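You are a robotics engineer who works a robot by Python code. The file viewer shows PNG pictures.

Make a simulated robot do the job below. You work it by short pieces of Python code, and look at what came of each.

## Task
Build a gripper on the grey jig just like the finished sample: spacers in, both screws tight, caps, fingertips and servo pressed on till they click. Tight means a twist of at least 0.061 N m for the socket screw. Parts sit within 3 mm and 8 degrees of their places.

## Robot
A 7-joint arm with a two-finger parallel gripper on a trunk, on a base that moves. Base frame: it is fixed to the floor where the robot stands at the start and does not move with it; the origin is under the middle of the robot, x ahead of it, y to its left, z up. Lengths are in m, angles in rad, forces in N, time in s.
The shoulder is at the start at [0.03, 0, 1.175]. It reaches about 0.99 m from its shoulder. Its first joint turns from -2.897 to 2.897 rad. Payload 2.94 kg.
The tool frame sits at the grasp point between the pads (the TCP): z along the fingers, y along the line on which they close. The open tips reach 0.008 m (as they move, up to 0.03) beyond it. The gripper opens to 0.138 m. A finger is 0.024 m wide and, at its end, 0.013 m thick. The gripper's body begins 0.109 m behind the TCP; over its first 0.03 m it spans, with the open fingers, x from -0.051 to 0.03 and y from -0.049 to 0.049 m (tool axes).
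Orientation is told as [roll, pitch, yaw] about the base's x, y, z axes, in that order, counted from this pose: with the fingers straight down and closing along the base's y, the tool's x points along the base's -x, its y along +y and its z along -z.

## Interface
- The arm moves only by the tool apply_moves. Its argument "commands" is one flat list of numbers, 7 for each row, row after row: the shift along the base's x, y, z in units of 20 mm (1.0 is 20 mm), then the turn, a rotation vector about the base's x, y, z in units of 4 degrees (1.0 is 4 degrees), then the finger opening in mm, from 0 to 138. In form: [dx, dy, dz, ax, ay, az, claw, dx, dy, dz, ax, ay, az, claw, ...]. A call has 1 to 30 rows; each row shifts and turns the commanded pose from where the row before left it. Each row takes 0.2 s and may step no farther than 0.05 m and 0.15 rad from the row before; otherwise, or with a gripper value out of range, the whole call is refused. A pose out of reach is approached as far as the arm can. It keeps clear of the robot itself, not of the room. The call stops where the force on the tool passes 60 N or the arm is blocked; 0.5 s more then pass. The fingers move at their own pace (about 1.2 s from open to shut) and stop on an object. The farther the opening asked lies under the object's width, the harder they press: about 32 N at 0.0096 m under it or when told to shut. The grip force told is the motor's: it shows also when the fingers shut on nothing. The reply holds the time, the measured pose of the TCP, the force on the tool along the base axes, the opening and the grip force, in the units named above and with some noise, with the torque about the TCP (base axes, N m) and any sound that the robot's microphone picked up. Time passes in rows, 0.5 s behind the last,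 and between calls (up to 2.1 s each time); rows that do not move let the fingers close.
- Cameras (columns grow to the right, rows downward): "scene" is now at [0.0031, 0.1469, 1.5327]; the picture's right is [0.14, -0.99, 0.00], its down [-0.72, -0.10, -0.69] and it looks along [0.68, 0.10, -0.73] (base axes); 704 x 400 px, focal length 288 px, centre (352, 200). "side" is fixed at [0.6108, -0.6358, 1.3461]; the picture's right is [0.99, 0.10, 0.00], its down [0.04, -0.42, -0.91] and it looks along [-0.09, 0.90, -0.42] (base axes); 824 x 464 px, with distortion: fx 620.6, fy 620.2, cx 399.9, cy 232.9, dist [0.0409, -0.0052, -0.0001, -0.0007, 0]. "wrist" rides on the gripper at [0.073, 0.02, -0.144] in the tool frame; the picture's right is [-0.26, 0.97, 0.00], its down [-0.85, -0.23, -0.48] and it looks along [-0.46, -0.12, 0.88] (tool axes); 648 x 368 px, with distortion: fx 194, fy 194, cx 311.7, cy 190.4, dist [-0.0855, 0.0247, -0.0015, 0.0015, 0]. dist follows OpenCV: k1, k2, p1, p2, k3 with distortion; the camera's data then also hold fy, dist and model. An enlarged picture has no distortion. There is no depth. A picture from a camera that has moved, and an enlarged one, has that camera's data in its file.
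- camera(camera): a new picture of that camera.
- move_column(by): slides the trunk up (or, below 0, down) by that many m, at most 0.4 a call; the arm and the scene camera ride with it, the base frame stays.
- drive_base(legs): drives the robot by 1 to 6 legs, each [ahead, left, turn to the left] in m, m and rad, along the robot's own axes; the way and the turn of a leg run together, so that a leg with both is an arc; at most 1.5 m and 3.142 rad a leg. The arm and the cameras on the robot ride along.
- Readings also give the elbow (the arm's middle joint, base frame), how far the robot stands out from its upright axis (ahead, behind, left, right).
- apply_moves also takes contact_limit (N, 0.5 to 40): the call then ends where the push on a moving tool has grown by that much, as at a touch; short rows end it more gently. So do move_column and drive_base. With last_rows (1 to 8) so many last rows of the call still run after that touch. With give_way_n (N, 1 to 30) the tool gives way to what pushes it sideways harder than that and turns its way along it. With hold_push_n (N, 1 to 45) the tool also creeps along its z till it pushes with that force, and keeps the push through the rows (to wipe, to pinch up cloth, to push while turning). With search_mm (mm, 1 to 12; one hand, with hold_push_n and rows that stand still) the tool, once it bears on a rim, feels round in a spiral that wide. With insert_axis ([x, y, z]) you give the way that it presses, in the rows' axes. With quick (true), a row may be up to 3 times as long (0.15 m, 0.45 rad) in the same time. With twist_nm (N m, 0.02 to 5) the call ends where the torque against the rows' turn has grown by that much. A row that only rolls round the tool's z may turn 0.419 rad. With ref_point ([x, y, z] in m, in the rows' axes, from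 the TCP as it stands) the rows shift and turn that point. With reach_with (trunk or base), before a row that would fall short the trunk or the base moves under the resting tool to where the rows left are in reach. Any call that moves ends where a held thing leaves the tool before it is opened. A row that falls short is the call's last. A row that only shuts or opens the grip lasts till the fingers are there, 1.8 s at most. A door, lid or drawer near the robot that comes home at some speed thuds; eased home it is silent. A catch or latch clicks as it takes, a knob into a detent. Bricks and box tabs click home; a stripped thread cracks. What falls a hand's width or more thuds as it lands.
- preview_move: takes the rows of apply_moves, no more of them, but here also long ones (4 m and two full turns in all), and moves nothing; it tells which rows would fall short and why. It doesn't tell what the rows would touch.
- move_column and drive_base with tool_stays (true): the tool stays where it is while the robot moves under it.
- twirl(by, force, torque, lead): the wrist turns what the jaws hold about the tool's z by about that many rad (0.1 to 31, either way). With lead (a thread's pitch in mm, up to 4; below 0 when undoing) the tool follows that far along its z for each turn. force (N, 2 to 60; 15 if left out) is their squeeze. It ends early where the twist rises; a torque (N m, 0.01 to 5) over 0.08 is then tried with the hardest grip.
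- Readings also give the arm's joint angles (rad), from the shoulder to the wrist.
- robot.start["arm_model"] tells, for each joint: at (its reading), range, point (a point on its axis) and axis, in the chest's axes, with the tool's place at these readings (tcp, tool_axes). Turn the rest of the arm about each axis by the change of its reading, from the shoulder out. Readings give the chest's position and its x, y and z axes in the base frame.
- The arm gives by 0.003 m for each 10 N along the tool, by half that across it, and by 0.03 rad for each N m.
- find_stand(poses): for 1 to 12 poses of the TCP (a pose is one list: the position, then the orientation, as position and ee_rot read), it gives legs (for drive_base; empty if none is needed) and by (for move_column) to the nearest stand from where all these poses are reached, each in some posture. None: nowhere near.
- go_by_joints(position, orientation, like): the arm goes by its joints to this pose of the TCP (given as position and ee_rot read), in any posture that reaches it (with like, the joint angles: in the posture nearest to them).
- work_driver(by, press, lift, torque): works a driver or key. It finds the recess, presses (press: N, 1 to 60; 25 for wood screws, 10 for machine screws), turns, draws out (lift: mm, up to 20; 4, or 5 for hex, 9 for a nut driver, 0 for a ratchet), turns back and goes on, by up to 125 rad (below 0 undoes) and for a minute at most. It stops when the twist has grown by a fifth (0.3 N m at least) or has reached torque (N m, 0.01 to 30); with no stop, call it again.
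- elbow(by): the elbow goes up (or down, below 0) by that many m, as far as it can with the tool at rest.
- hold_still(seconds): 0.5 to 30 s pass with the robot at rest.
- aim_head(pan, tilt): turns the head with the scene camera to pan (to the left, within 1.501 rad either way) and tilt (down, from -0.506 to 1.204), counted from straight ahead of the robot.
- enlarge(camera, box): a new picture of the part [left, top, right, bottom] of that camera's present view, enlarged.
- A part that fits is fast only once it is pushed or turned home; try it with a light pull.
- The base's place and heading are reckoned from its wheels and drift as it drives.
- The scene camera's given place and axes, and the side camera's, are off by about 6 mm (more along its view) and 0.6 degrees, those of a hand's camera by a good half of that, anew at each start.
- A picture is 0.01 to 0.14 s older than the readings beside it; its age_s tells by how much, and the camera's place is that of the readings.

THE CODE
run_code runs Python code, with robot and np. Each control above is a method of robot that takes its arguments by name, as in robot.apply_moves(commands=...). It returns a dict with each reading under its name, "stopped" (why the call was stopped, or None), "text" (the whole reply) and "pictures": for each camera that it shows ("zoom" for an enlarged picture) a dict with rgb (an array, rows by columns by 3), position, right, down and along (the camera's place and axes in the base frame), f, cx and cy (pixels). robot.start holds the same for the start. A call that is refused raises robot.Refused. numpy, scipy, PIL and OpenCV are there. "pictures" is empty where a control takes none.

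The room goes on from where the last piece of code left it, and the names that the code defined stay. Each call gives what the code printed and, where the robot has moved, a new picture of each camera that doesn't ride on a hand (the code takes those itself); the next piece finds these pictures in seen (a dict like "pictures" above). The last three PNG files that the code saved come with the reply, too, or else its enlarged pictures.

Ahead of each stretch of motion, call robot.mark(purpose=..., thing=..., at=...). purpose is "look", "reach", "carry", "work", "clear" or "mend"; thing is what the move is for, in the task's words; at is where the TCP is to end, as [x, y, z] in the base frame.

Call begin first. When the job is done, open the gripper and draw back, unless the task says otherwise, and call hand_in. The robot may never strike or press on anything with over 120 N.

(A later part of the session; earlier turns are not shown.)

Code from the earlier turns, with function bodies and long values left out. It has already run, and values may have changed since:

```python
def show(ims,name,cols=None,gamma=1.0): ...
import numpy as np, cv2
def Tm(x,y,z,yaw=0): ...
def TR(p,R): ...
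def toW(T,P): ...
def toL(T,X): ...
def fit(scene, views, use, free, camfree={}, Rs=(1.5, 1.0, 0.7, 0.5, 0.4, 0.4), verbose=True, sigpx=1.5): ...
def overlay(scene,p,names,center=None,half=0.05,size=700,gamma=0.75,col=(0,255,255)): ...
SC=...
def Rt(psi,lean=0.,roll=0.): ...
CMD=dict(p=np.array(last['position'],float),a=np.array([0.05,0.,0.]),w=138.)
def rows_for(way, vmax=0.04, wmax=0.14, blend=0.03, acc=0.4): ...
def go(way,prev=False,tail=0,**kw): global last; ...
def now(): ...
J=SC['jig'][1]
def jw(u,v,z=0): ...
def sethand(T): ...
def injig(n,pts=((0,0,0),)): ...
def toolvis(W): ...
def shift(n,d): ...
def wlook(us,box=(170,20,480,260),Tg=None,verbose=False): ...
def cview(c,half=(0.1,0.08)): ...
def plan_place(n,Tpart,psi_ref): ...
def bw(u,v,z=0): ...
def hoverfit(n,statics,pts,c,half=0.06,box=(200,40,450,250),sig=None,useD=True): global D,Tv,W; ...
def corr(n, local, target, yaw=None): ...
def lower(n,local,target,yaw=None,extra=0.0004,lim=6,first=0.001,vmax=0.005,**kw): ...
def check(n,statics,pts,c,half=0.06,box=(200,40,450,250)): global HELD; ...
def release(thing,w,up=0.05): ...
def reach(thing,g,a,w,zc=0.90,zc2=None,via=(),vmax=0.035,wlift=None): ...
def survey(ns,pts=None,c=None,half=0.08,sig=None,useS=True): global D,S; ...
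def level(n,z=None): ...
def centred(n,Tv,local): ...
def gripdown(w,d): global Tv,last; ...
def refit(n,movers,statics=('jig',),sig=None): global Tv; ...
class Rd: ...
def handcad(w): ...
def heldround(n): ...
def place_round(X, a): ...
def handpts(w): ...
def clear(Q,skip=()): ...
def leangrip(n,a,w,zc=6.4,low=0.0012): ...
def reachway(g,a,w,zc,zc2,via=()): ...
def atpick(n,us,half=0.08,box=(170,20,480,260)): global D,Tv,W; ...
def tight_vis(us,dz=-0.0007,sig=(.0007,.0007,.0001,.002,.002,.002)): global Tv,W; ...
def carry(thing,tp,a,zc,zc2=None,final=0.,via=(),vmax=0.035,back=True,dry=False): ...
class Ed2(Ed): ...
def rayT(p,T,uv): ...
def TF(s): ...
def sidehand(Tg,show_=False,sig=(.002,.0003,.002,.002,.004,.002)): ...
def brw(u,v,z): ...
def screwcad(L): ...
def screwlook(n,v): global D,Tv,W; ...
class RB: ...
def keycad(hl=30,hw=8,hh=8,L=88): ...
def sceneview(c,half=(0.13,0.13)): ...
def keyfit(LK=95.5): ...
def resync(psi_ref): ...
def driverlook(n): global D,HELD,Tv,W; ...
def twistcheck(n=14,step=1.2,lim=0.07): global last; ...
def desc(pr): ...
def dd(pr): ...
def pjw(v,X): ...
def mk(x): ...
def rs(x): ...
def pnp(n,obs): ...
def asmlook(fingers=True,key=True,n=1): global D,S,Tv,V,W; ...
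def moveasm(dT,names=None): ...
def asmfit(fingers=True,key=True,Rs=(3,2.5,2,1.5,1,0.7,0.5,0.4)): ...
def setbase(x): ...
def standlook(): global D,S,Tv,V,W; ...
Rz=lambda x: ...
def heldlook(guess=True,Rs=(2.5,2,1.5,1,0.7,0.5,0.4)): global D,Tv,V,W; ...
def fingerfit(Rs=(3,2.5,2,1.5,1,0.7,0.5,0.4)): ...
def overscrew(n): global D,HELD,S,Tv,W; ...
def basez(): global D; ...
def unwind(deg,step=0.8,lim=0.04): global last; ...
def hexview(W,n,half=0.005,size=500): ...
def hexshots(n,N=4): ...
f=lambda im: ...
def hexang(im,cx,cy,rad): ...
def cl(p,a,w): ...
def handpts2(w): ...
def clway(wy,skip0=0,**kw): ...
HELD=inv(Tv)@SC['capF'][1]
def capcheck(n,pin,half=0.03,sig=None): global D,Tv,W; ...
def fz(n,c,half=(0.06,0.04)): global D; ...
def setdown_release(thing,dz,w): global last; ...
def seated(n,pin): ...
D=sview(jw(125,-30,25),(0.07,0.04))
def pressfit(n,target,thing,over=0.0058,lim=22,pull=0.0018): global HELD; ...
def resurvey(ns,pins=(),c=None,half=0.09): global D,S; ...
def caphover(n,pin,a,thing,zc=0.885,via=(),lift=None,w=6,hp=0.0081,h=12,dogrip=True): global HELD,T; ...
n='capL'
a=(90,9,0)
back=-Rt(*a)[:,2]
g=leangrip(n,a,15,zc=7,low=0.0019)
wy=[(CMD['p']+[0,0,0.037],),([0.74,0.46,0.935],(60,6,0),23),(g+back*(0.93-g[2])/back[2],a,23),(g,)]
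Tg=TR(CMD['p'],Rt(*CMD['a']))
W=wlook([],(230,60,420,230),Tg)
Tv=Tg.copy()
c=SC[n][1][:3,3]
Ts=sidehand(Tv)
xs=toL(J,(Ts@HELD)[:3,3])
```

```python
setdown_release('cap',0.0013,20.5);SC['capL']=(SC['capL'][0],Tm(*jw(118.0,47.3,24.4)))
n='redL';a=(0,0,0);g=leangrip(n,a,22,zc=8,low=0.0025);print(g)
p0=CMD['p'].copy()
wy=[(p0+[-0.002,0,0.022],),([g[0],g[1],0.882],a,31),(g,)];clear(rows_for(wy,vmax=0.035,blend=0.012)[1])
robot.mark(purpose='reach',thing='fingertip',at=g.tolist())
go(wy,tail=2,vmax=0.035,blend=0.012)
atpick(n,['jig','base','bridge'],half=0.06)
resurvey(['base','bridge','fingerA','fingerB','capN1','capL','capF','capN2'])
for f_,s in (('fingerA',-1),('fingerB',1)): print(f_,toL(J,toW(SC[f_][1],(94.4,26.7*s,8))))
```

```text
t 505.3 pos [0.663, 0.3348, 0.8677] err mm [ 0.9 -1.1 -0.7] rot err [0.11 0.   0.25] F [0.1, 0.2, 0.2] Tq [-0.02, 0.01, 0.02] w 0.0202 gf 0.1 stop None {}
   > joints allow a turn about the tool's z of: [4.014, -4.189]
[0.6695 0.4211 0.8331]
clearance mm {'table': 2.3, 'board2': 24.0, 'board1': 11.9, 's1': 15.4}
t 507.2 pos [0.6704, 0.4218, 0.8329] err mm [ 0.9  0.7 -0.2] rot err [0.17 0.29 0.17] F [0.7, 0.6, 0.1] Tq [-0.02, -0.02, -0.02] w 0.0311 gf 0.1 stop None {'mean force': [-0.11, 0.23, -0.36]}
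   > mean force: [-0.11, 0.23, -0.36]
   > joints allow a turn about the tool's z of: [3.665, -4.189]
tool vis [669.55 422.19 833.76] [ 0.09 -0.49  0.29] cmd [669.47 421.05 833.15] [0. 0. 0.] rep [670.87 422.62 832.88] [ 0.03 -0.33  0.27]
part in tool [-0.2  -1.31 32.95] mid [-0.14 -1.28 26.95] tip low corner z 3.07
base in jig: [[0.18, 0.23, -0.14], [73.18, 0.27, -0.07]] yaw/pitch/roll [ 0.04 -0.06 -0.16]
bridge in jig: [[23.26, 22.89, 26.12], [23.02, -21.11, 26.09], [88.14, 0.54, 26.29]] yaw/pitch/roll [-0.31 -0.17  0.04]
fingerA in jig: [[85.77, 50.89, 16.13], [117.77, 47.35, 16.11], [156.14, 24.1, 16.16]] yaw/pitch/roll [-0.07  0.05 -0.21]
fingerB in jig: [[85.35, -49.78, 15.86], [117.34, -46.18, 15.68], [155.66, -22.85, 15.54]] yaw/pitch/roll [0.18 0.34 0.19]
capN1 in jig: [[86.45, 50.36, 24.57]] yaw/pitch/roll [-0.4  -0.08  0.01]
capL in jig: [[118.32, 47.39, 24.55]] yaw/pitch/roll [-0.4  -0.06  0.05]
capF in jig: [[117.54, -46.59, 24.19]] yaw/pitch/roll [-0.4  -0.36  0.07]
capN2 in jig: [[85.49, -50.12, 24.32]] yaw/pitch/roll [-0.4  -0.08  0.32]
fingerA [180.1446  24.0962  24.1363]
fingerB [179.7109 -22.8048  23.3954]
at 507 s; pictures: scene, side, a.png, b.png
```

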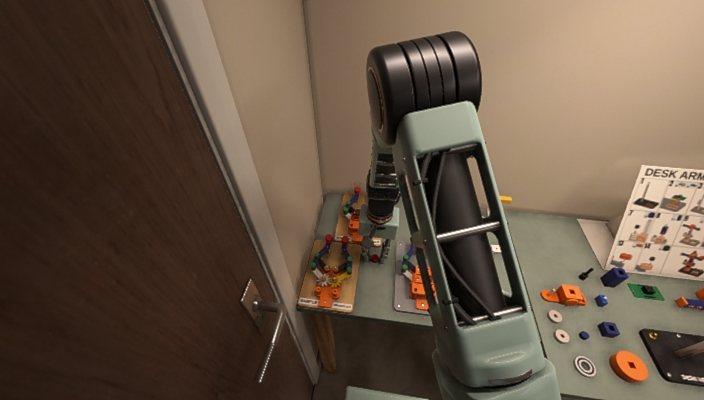

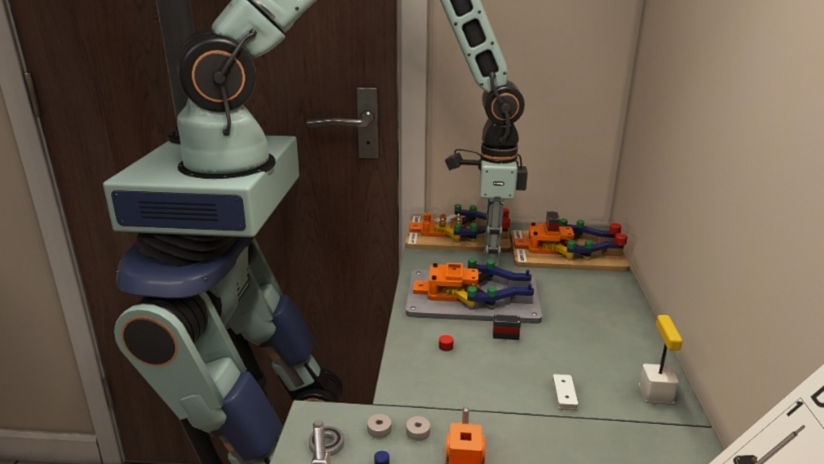

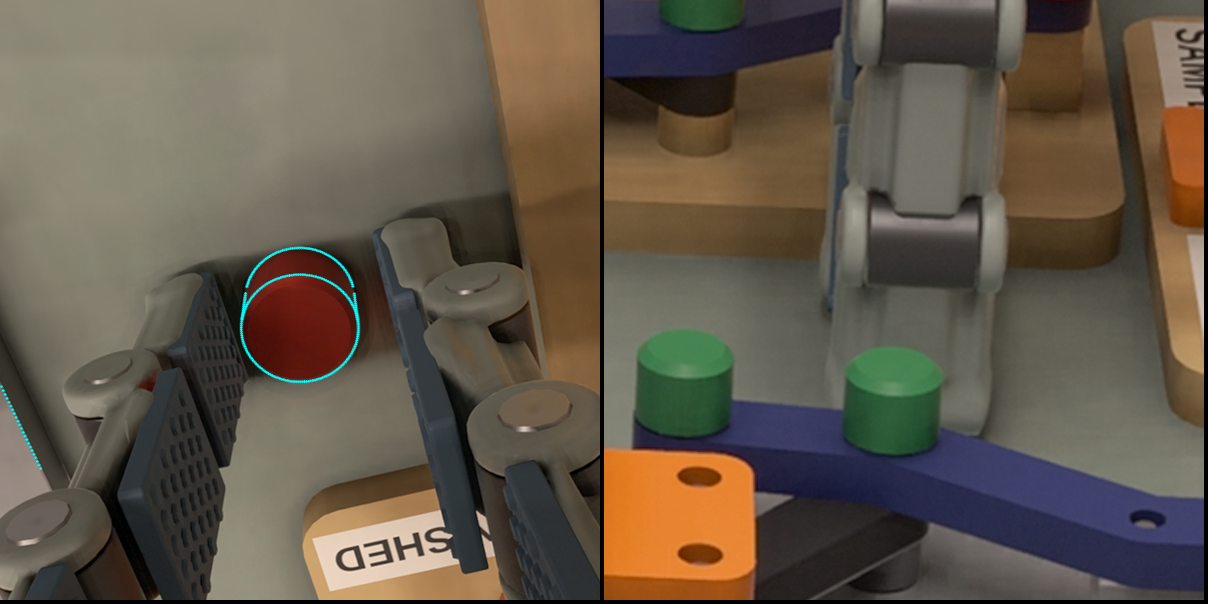

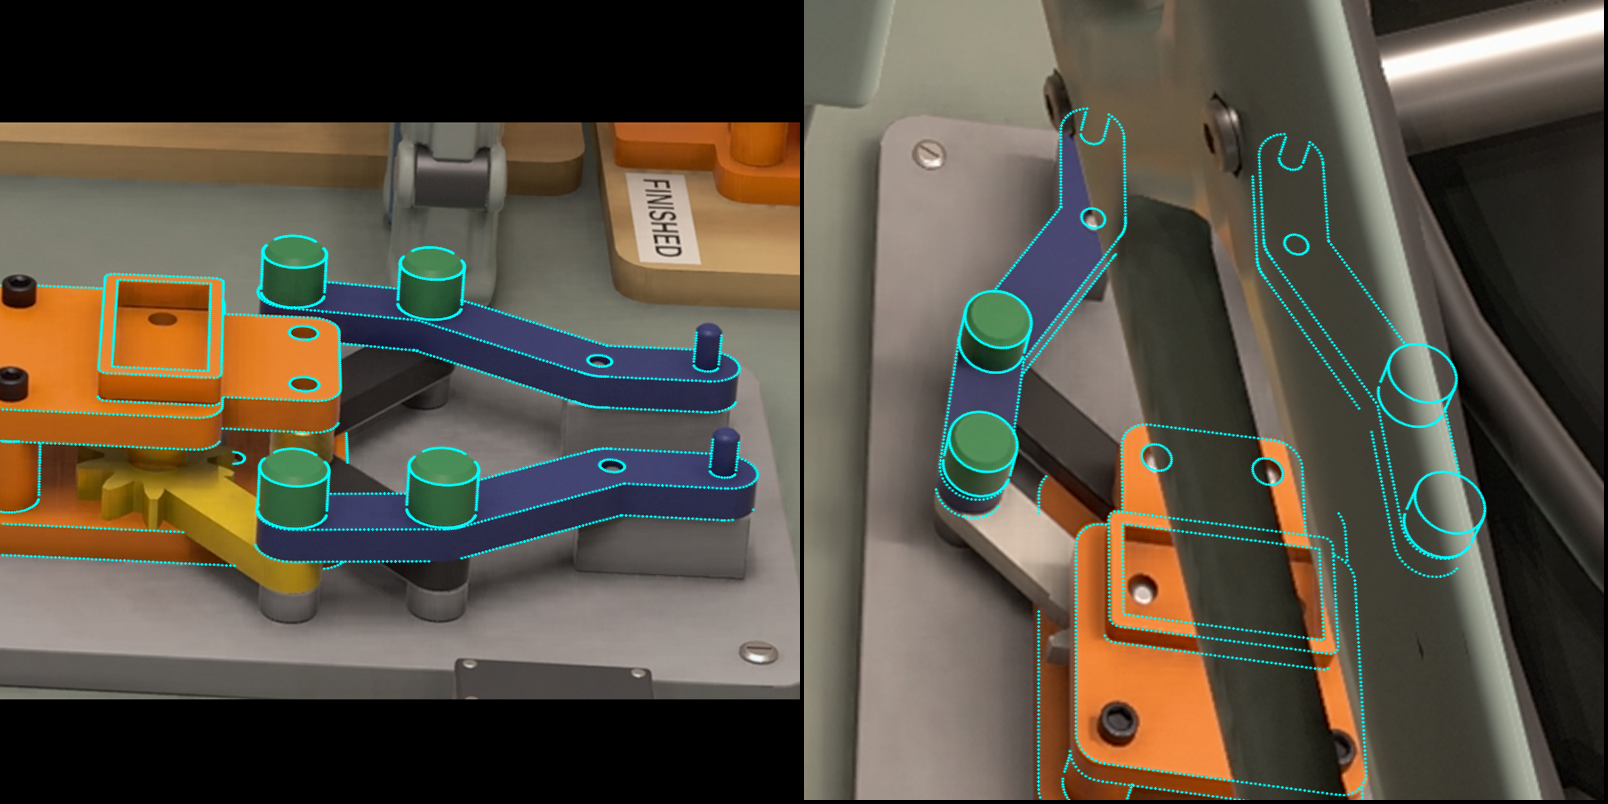

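```python
SC['fingerB']=(SC['fingerB'][0],J@Tm(0.0853,-0.0504,0.01615,np.radians(-0.1)))
SC['pegL']=([],Tm(*toW(SC['fingerA'][1],(94.4,-26.7,8))))
gripdown(13,[0,-0.001,-0.0004])
caphover('redL','pegL',(0,0,0),'fingertip onto the left finger',zc=0.892,hp=0.010,h=16,dogrip=False)
Ts=sidehand(Tv);xs=toL(J,(Ts@HELD)[:3,3]);print('tip by side cam',xs)
S_=dict(SC);fit(S_,{'W':W,'D':D},{'W':['fingerA'],'D':['fingerA']},{'fingerA':[.0005,.0005,0,0,0,.005]},{},Rs=(1.2,1,0.7,0.5,0.4),verbose=False)
print('peg now',toL(J,toW(S_['fingerA'][1],(94.4,-26.7,8))))
```

```text
t 508.3 pos [0.6711, 0.4204, 0.8318] err mm [ 1.6  0.3 -0.9] rot err [0.17 0.17 0.17] F [-1.0, 0.2, 0.2] Tq [0.0, 0.0, 0.02] w 0.0222 gf 25.5 stop None {'mean force': [-0.18, -0.52, 0.36]}
   > mean force: [-0.18, -0.52, 0.36]
   > joints allow a turn about the tool's z of: [3.665, -4.189]
[-0.19 -0.03 32.56]
clearance mm {'table': 2.5, 'board2': 24.0, 'board1': 21.9, 's1': 25.4}
t 510.4 pos [0.7252, 0.3147, 0.8794] err mm [-0.3  1.7 -1.1] rot err [-0.11 -0.17  0.11] F [-0.5, -0.1, 0.4] Tq [-0.02, -0.01, -0.01] w 0.0222 gf 25.1 stop None {'mean force': [0.33, 0.17, -0.37]}
   > mean force: [0.33, 0.17, -0.37]
   > joints allow a turn about the tool's z of: [3.84, -3.84]
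   redL d mm [-0.22  0.23  0.32] deg [ 0.27 -0.22  0.  ] | sd [0.11 0.09 0.2 ] [0.38 0.29 0.  ]
   W d mm [ 0.02  0.05 -0.01] deg [-0.01  0.01  0.  ] | sd [0.16 0.12 0.06] [0.03 0.05 0.02]
redL in jig: [[179.27, 25.82, 37.36], [179.08, 25.96, 53.36]] yaw/pitch/roll [-0.3  -0.68 -0.49]
tool vis [724.84 314.76 880.38] [ 0.18 -0.04 -0.48] cmd [725.49 312.99 880.49] [0. 0. 0.] rep [725.96 315.83 880.14] [ 0.12  0.01 -0.09]
pin [180.14  24.1   24.14]
side tool [724.85 314.76 880.35] [ 0.18  0.06 -0.47]
tip by side cam [179.3296  25.8213  37.3276]
peg now [180.1722  24.1568  24.1363]
at 510 s; pictures: scene, side, a.png
```

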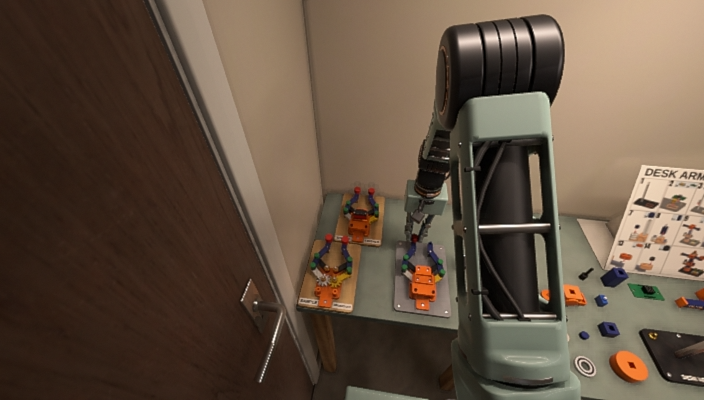

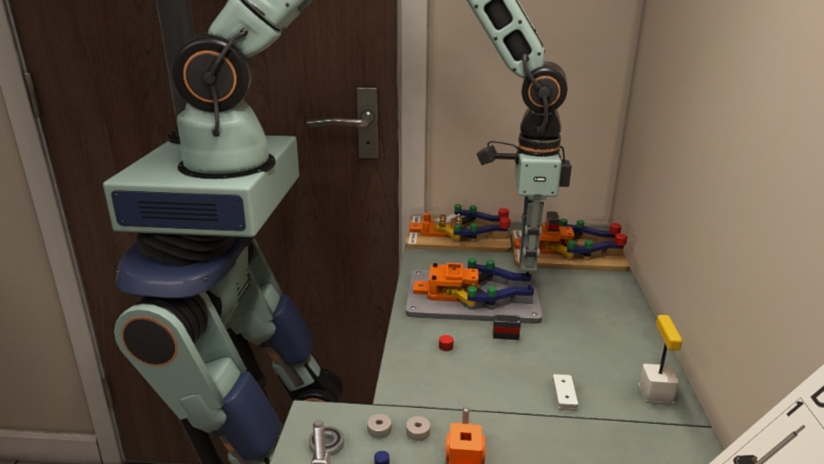

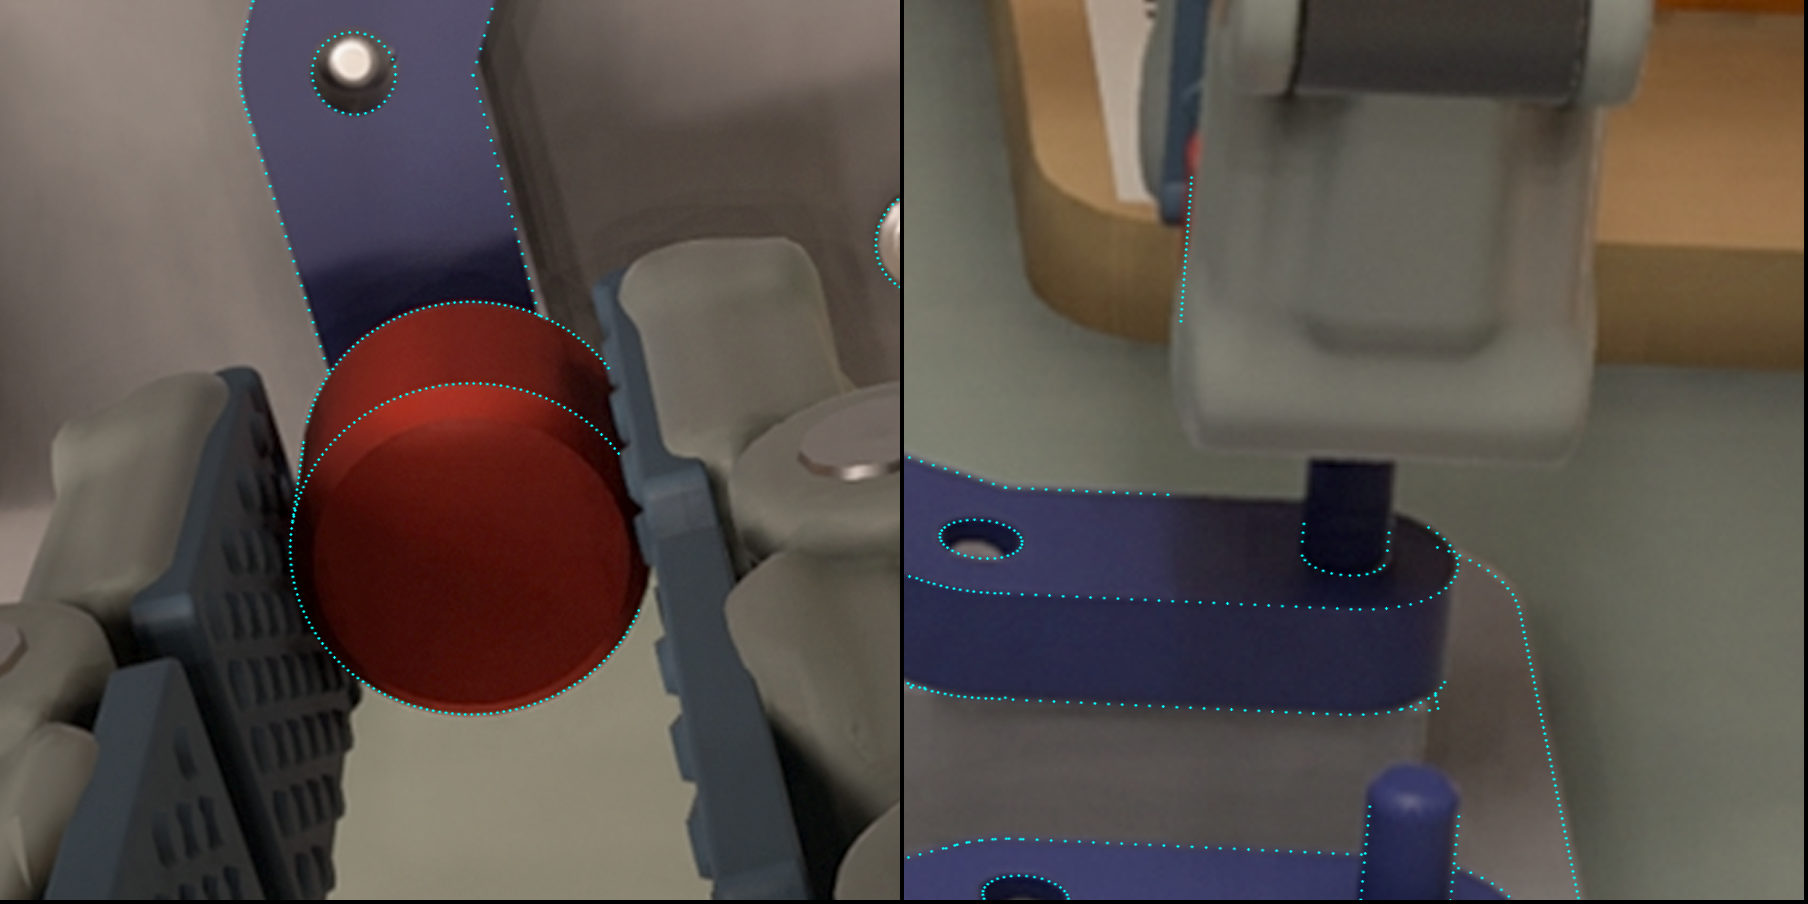

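```python
ok=pressfit('redL',jw(180.15,24.15,24.3),'fingertip onto the left finger',over=0.0062,pull=0.0016)
fz('fingerA',jw(150,30,22))
show([overlay(SC,D,['fingerA','jig'],jw(165,25,22),0.045,800)],'a.png')
```

```text
d [  0.89  -1.67 -13.06]
t 512.3 pos [0.7263, 0.3135, 0.8713] err mm [-0.1  2.2  2.7] rot err [-0.11 -0.17  0.11] F [0.4, -0.5, 0.0] Tq [0.01, -0.02, 0.02] w 0.0222 gf 25.5 stop stopped in row 7: the force on the tool changed by as much as was asked; the commanded pose now lies on the row's line, as far along as the tool got {}
   > joints allow a turn about the tool's z of: [3.84, -3.84]
   > stopped in row 7: the force on the tool changed by as much as was asked; the commanded pose now lies on the row's line, as far along as the tool got
met resistance 3.8683718935674793 mm above the seat
fingerA [[85.34, 50.9, 16.51], [117.33, 47.36, 16.28], [155.7, 24.11, 16.03]]
at 512 s; pictures: scene, side, a.png
```

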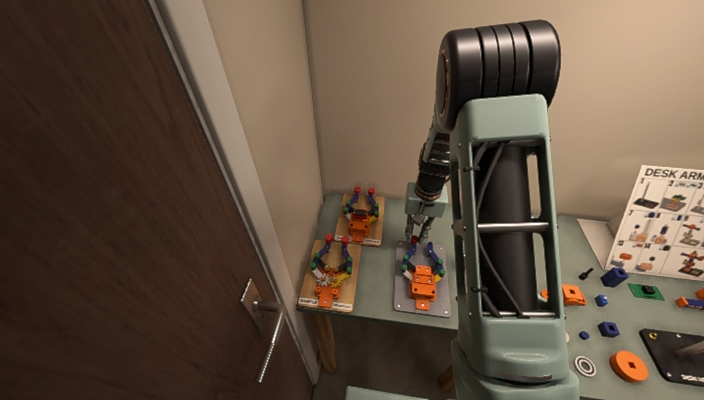

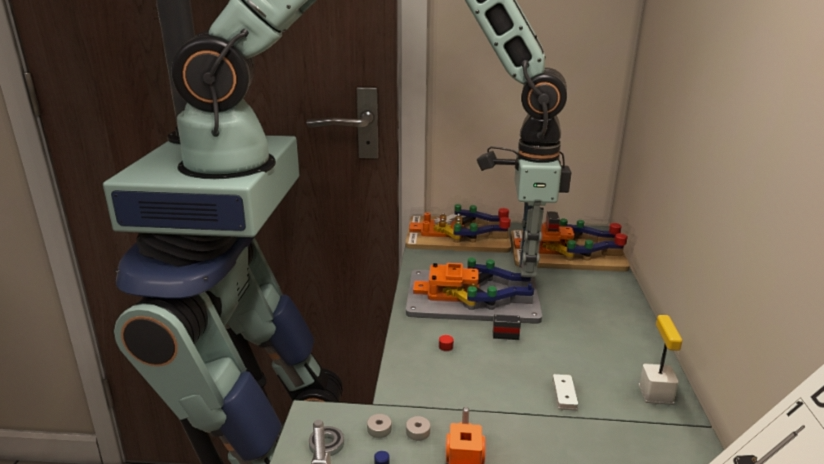

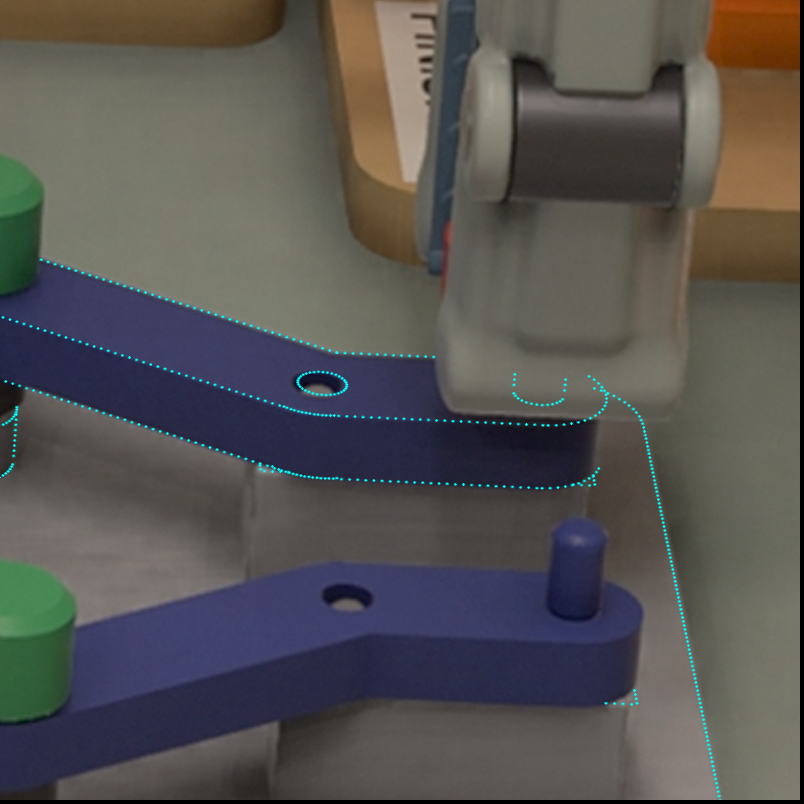

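```python
p0=CMD['p'].copy();print(p0)
r=go([(p0-[0,0,0.0098],)],vmax=0.0018,acc=0.6,contact_limit=22)
if r['stopped']: CMD['p']=np.r_[p0[:2],r['position'][2]]
capcheck('redL','pegL',sig=[.0005,.0005,.001,.03,.03,0])
```

```text
[0.7264 0.3113 0.8713]
t 513.9 pos [0.7265, 0.3123, 0.866] err mm [0.1 1.  4.5] rot err [-0.11 -0.23  0.11] F [-1.8, -0.1, 9.0] Tq [0.01, 0.09, -0.02] w 0.0222 gf 25.8 stop None {}
   > joints allow a turn about the tool's z of: [3.84, -3.84]
   > heard: snap
redL in jig: [[179.99, 23.41, 23.7]] yaw/pitch/roll [-0.26 -0.77 -0.52]
redL in jig: [[180.21, 23.4, 23.63], [179.85, 23.49, 35.62]] yaw/pitch/roll [-0.26 -1.72 -0.4 ]
tool vis [725.53 312.36 866.72] [ 0.23  0.05 -0.5 ] cmd [726.38 311.32 861.5 ] [0. 0. 0.] rep [727.56 311.37 867.36] [ 0.12  0.17 -0.15]
at 514 s; pictures: scene, side, a.png
```

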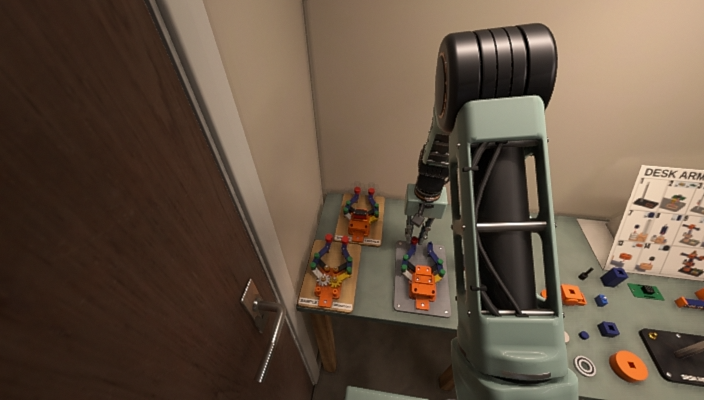

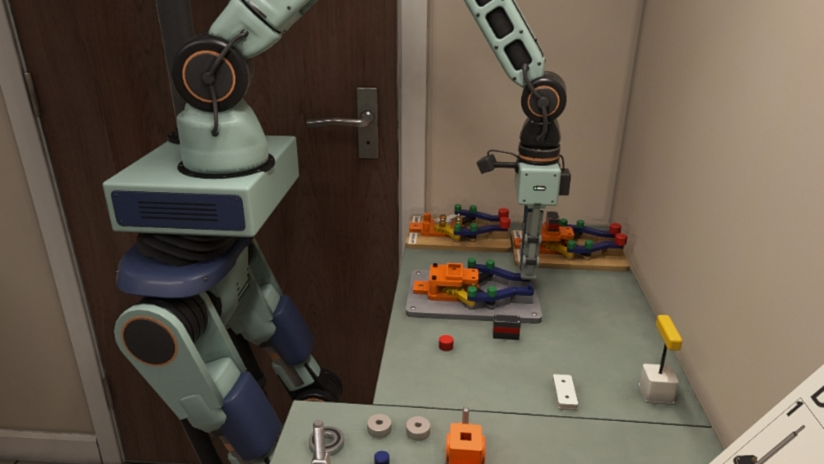

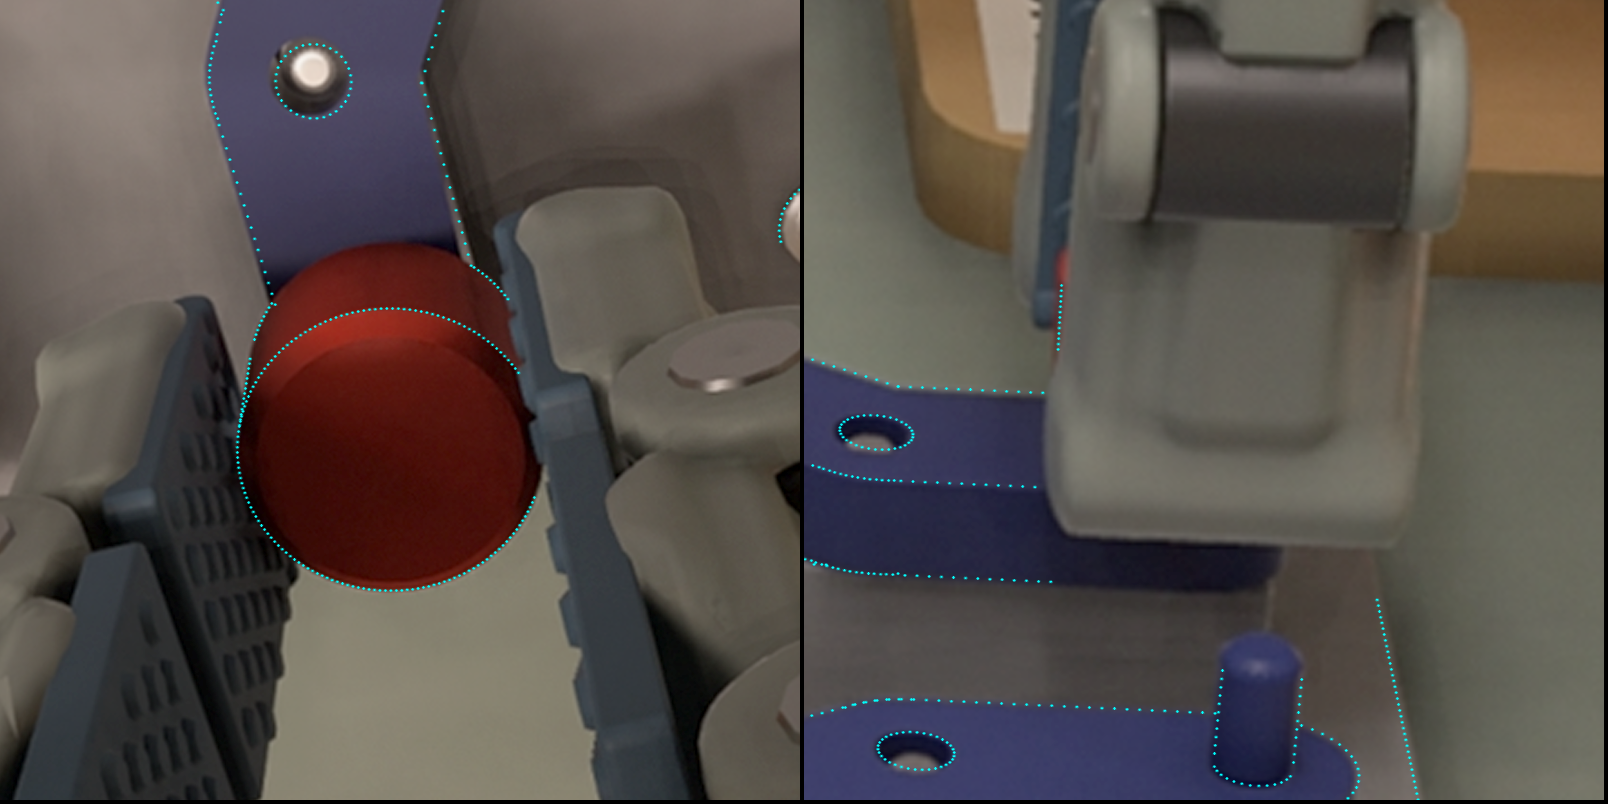

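```python
CMD['p'][2]=0.8636
p1=CMD['p'].copy();p1[2]=0.8690
r=go([(p1,)],vmax=0.004,acc=0.6,tail=2)
fz('fingerA',jw(150,30,22))
Ts=sidehand(TR(CMD['p'],Rt(*CMD['a'])))
show([overlay(SC,D,['fingerA','jig'],jw(165,25,22),0.045,800)],'a.png')
```

```text
t 515.0 pos [0.7252, 0.3123, 0.8668] err mm [-1.2  1.  -2.2] rot err [-0.11 -0.23  0.11] F [0.2, 0.0, -0.5] Tq [-0.01, 0.0, 0.01] w 0.0222 gf 25.8 stop None {'mean force': [-0.04, -0.02, -0.33]}
   > mean force: [-0.04, -0.02, -0.33]
   > joints allow a turn about the tool's z of: [3.84, -3.84]
fingerA [[85.61, 50.89, 16.78], [117.61, 47.35, 16.75], [155.98, 24.1, 16.77]]
side tool [725.61 311.38 868.82] [0.01 0.17 0.01]
at 515 s; pictures: scene, side, a.png
```

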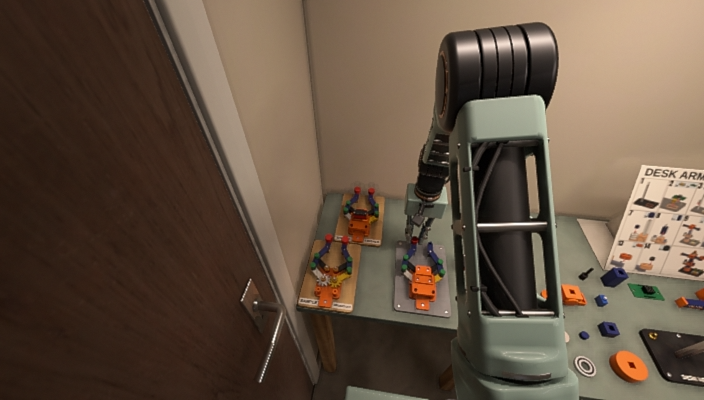

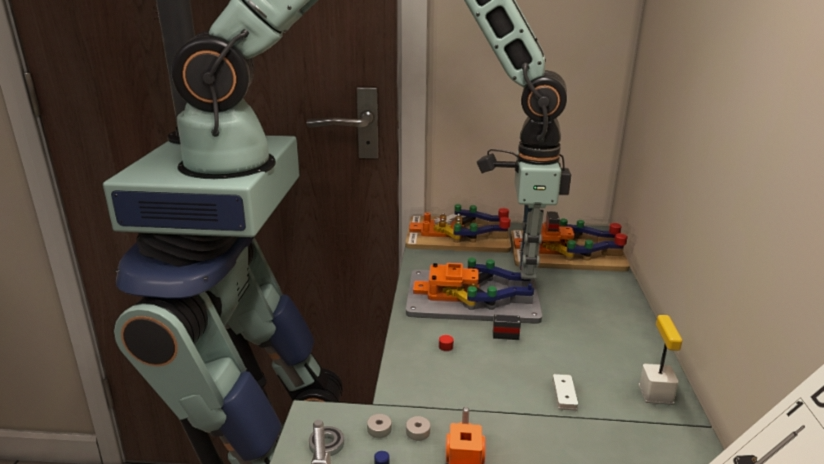

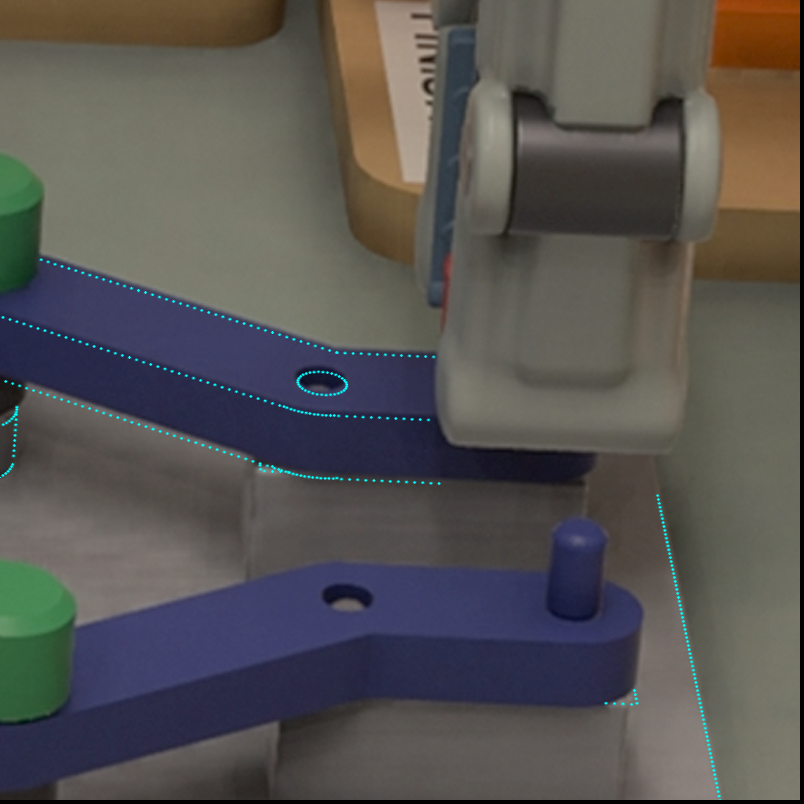

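```python
setdown_release('fingertip',0.0008,27.5);SC['redL']=(SC['redL'][0],Tm(*jw(180.0,23.9,24.3)))
n='redR';a=(0,0,0);g=leangrip(n,a,22,zc=8,low=0.0025);print(g)
p0=CMD['p'].copy()
wy=[(p0+[0,0,0.028],),([g[0],g[1],0.885],a,31),(g,)]
robot.mark(purpose='reach',thing='fingertip',at=g.tolist())
go(wy,tail=2,vmax=0.035,blend=0.012)
atpick(n,['jig','servo'],half=0.06)
resurvey(['base','bridge','fingerA','fingerB','capN1','capL','capF','capN2','redL'],c=jw(120,0,25))
print(toL(J,toW(SC['fingerB'][1],(94.4,26.7,8))))
```

```text
t 515.7 pos [0.7276, 0.3121, 0.8664] err mm [ 1.2  0.8 -1.8] rot err [ 0.4  -0.17  0.12] F [0.5, 0.3, -0.2] Tq [-0.06, 0.01, 0.05] w 0.0274 gf 0.1 stop None {}
   > joints allow a turn about the tool's z of: [3.84, -3.84]
[0.5947 0.1386 0.8331]
t 518.6 pos [0.5955, 0.1389, 0.831] err mm [ 0.8  0.3 -2.1] rot err [0.29 0.17 0.11] F [-1.3, -0.8, 0.3] Tq [-0.02, 0.02, 0.02] w 0.0312 gf 0.0 stop None {'mean force': [0.13, -0.08, -0.4]}
   > mean force: [0.13, -0.08, -0.4]
   > joints allow a turn about the tool's z of: [4.363, -3.665]
tool vis [594.27 138.8  831.31] [ 0.1  -0.29  0.07] cmd [594.71 138.63 833.15] [0. 0. 0.] rep [595.96 138.92 831.15] [-0.02 -0.21  0.26]
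part in tool [-0.59 -0.22 30.51] mid [-0.56 -0.21 24.51] tip low corner z 0.58
base in jig: [[0.08, 0.26, -0.17], [73.08, 0.33, -0.02]] yaw/pitch/roll [ 0.06 -0.11 -0.16]
bridge in jig: [[23.18, 22.77, 26.02], [23.04, -21.23, 26.01], [88.11, 0.55, 26.26]] yaw/pitch/roll [-0.19 -0.21  0.02]
fingerA in jig: [[85.82, 51.7, 16.14], [117.77, 47.76, 16.11], [155.85, 24.04, 16.15]] yaw/pitch/roll [-0.78  0.06 -0.21]
fingerB in jig: [[85.04, -50.23, 16.09], [117.06, -46.92, 16.08], [155.6, -23.96, 16.14]] yaw/pitch/roll [-0.35  0.03  0.2 ]
capN1 in jig: [[86.14, 51.16, 24.5]] yaw/pitch/roll [-0.4  -0.11 -0.02]
capL in jig: [[117.99, 47.75, 24.54]] yaw/pitch/roll [-0.4  -0.13  0.04]
capF in jig: [[117.5, -46.97, 24.39]] yaw/pitch/roll [-0.4  -0.36  0.09]
capN2 in jig: [[85.52, -50.44, 24.49]] yaw/pitch/roll [-0.4  -0.12  0.45]
redL in jig: [[179.75, 23.68, 24.35]] yaw/pitch/roll [-0.4  -0.4   0.08]
[179.6027 -24.1313  24.1301]
at 519 s; pictures: scene, side, a.png, b.png
```

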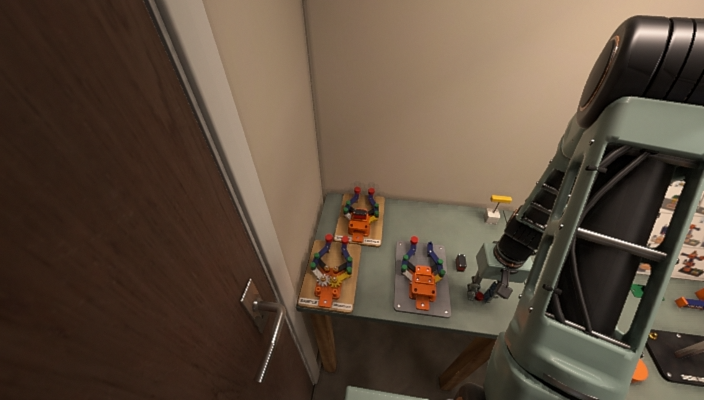

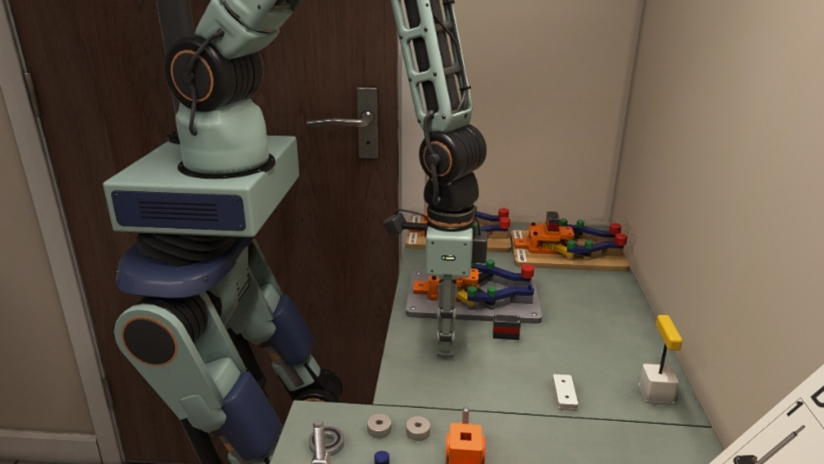

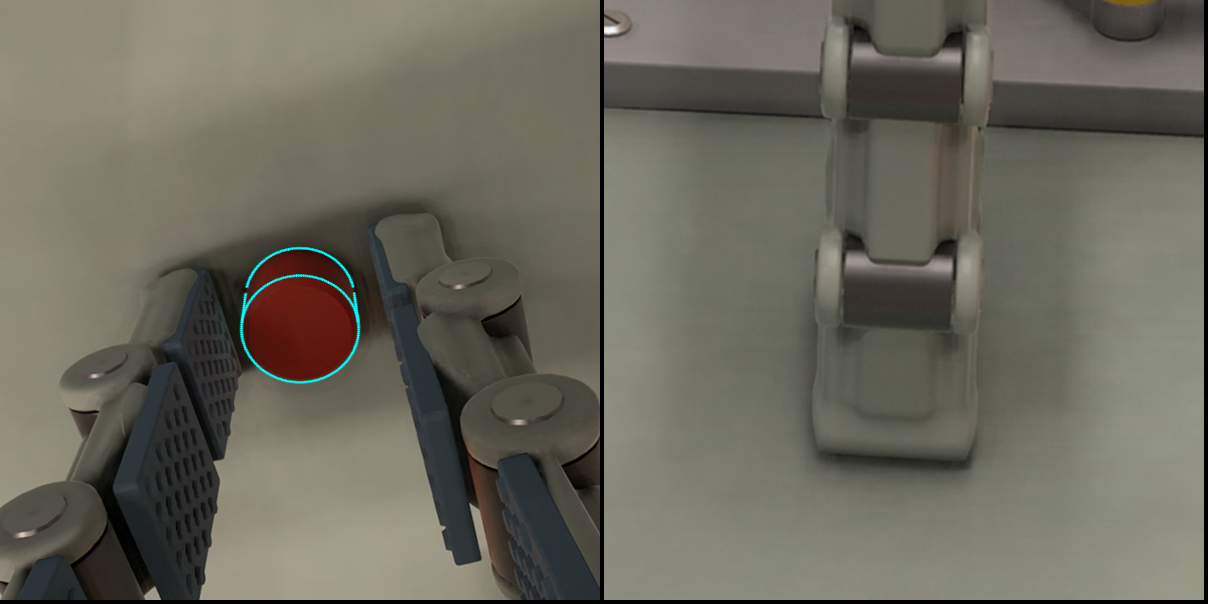

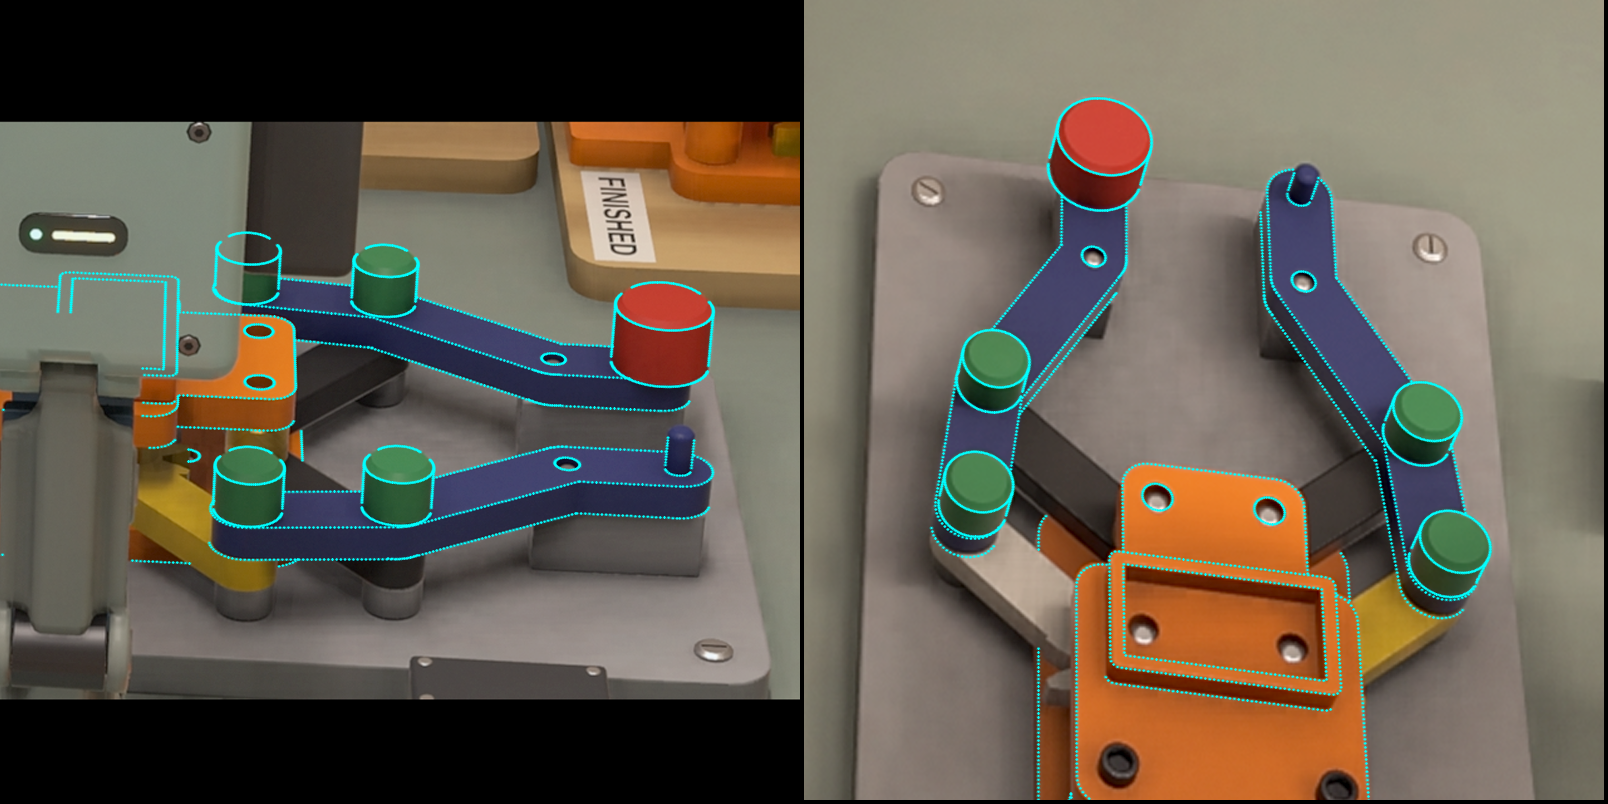

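```python
CMD['p'][2]-=0.002
SC['pegR']=([],Tm(*toW(SC['fingerB'][1],(94.4,26.7,8))))
gripdown(13,[0.0003,0,0.0015])
caphover('redR','pegR',(0,0,0),'fingertip onto the right finger',zc=0.892,hp=0.010,h=16,dogrip=False)
Ts=sidehand(Tv);xs=toL(J,(Ts@HELD)[:3,3]);print('tip by side cam',xs)
S_=dict(SC);fit(S_,{'W':W,'D':D},{'W':['fingerB'],'D':['fingerB']},{'fingerB':[.0005,.0005,0,0,0,.005]},{},Rs=(1.2,1,0.7,0.5,0.4),verbose=False)
print('peg now',toL(J,toW(S_['fingerB'][1],(94.4,26.7,8))))
```

```text
t 519.7 pos [0.5956, 0.1395, 0.8324] err mm [ 0.6  0.9 -0.2] rot err [0.29 0.17 0.11] F [-0.4, -0.8, 0.1] Tq [-0.07, -0.02, 0.01] w 0.0215 gf 24.3 stop None {'mean force': [-0.38, -0.11, -0.18]}
   > mean force: [-0.38, -0.11, -0.18]
   > joints allow a turn about the tool's z of: [4.363, -3.665]
[-0.3  -0.01 32.01]
clearance mm {'table': 2.4}
t 522.1 pos [0.7257, 0.2642, 0.8797] err mm [ 0.5 -0.5 -0.2] rot err [0.29 0.11 0.11] F [-0.4, -0.4, 0.7] Tq [-0.01, 0.04, -0.01] w 0.0215 gf 24.3 stop None {'mean force': [0.32, -0.24, -0.08]}
   > mean force: [0.32, -0.24, -0.08]
   > joints allow a turn about the tool's z of: [3.84, -3.84]
   redR d mm [-0.73  0.36 -0.32] deg [ 0.52 -0.16  0.  ] | sd [0.08 0.09 0.16] [0.39 0.27 0.  ]
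   W d mm [-0.03  0.02  0.  ] deg [-0.   -0.01  0.  ] | sd [0.18 0.12 0.05] [0.03 0.05 0.02]
redR in jig: [[178.73, -23.12, 38.61], [178.65, -23.24, 54.61]] yaw/pitch/roll [-0.41 -0.27  0.45]
tool vis [725.12 265.39 881.76] [ 0.1  -0.18 -0.01] cmd [725.18 264.74 879.94] [0. 0. 0.] rep [726.57 264.06 881.39] [ 0.08 -0.18  0.22]
pin [179.6  -24.13  24.13]
side tool [725.27 265.38 881.57] [ 0.1  -0.16 -0.  ]
tip by side cam [178.8875 -23.1257  38.428 ]
peg now [179.6856 -24.0649  24.1301]
at 522 s; pictures: scene, side, a.png
```

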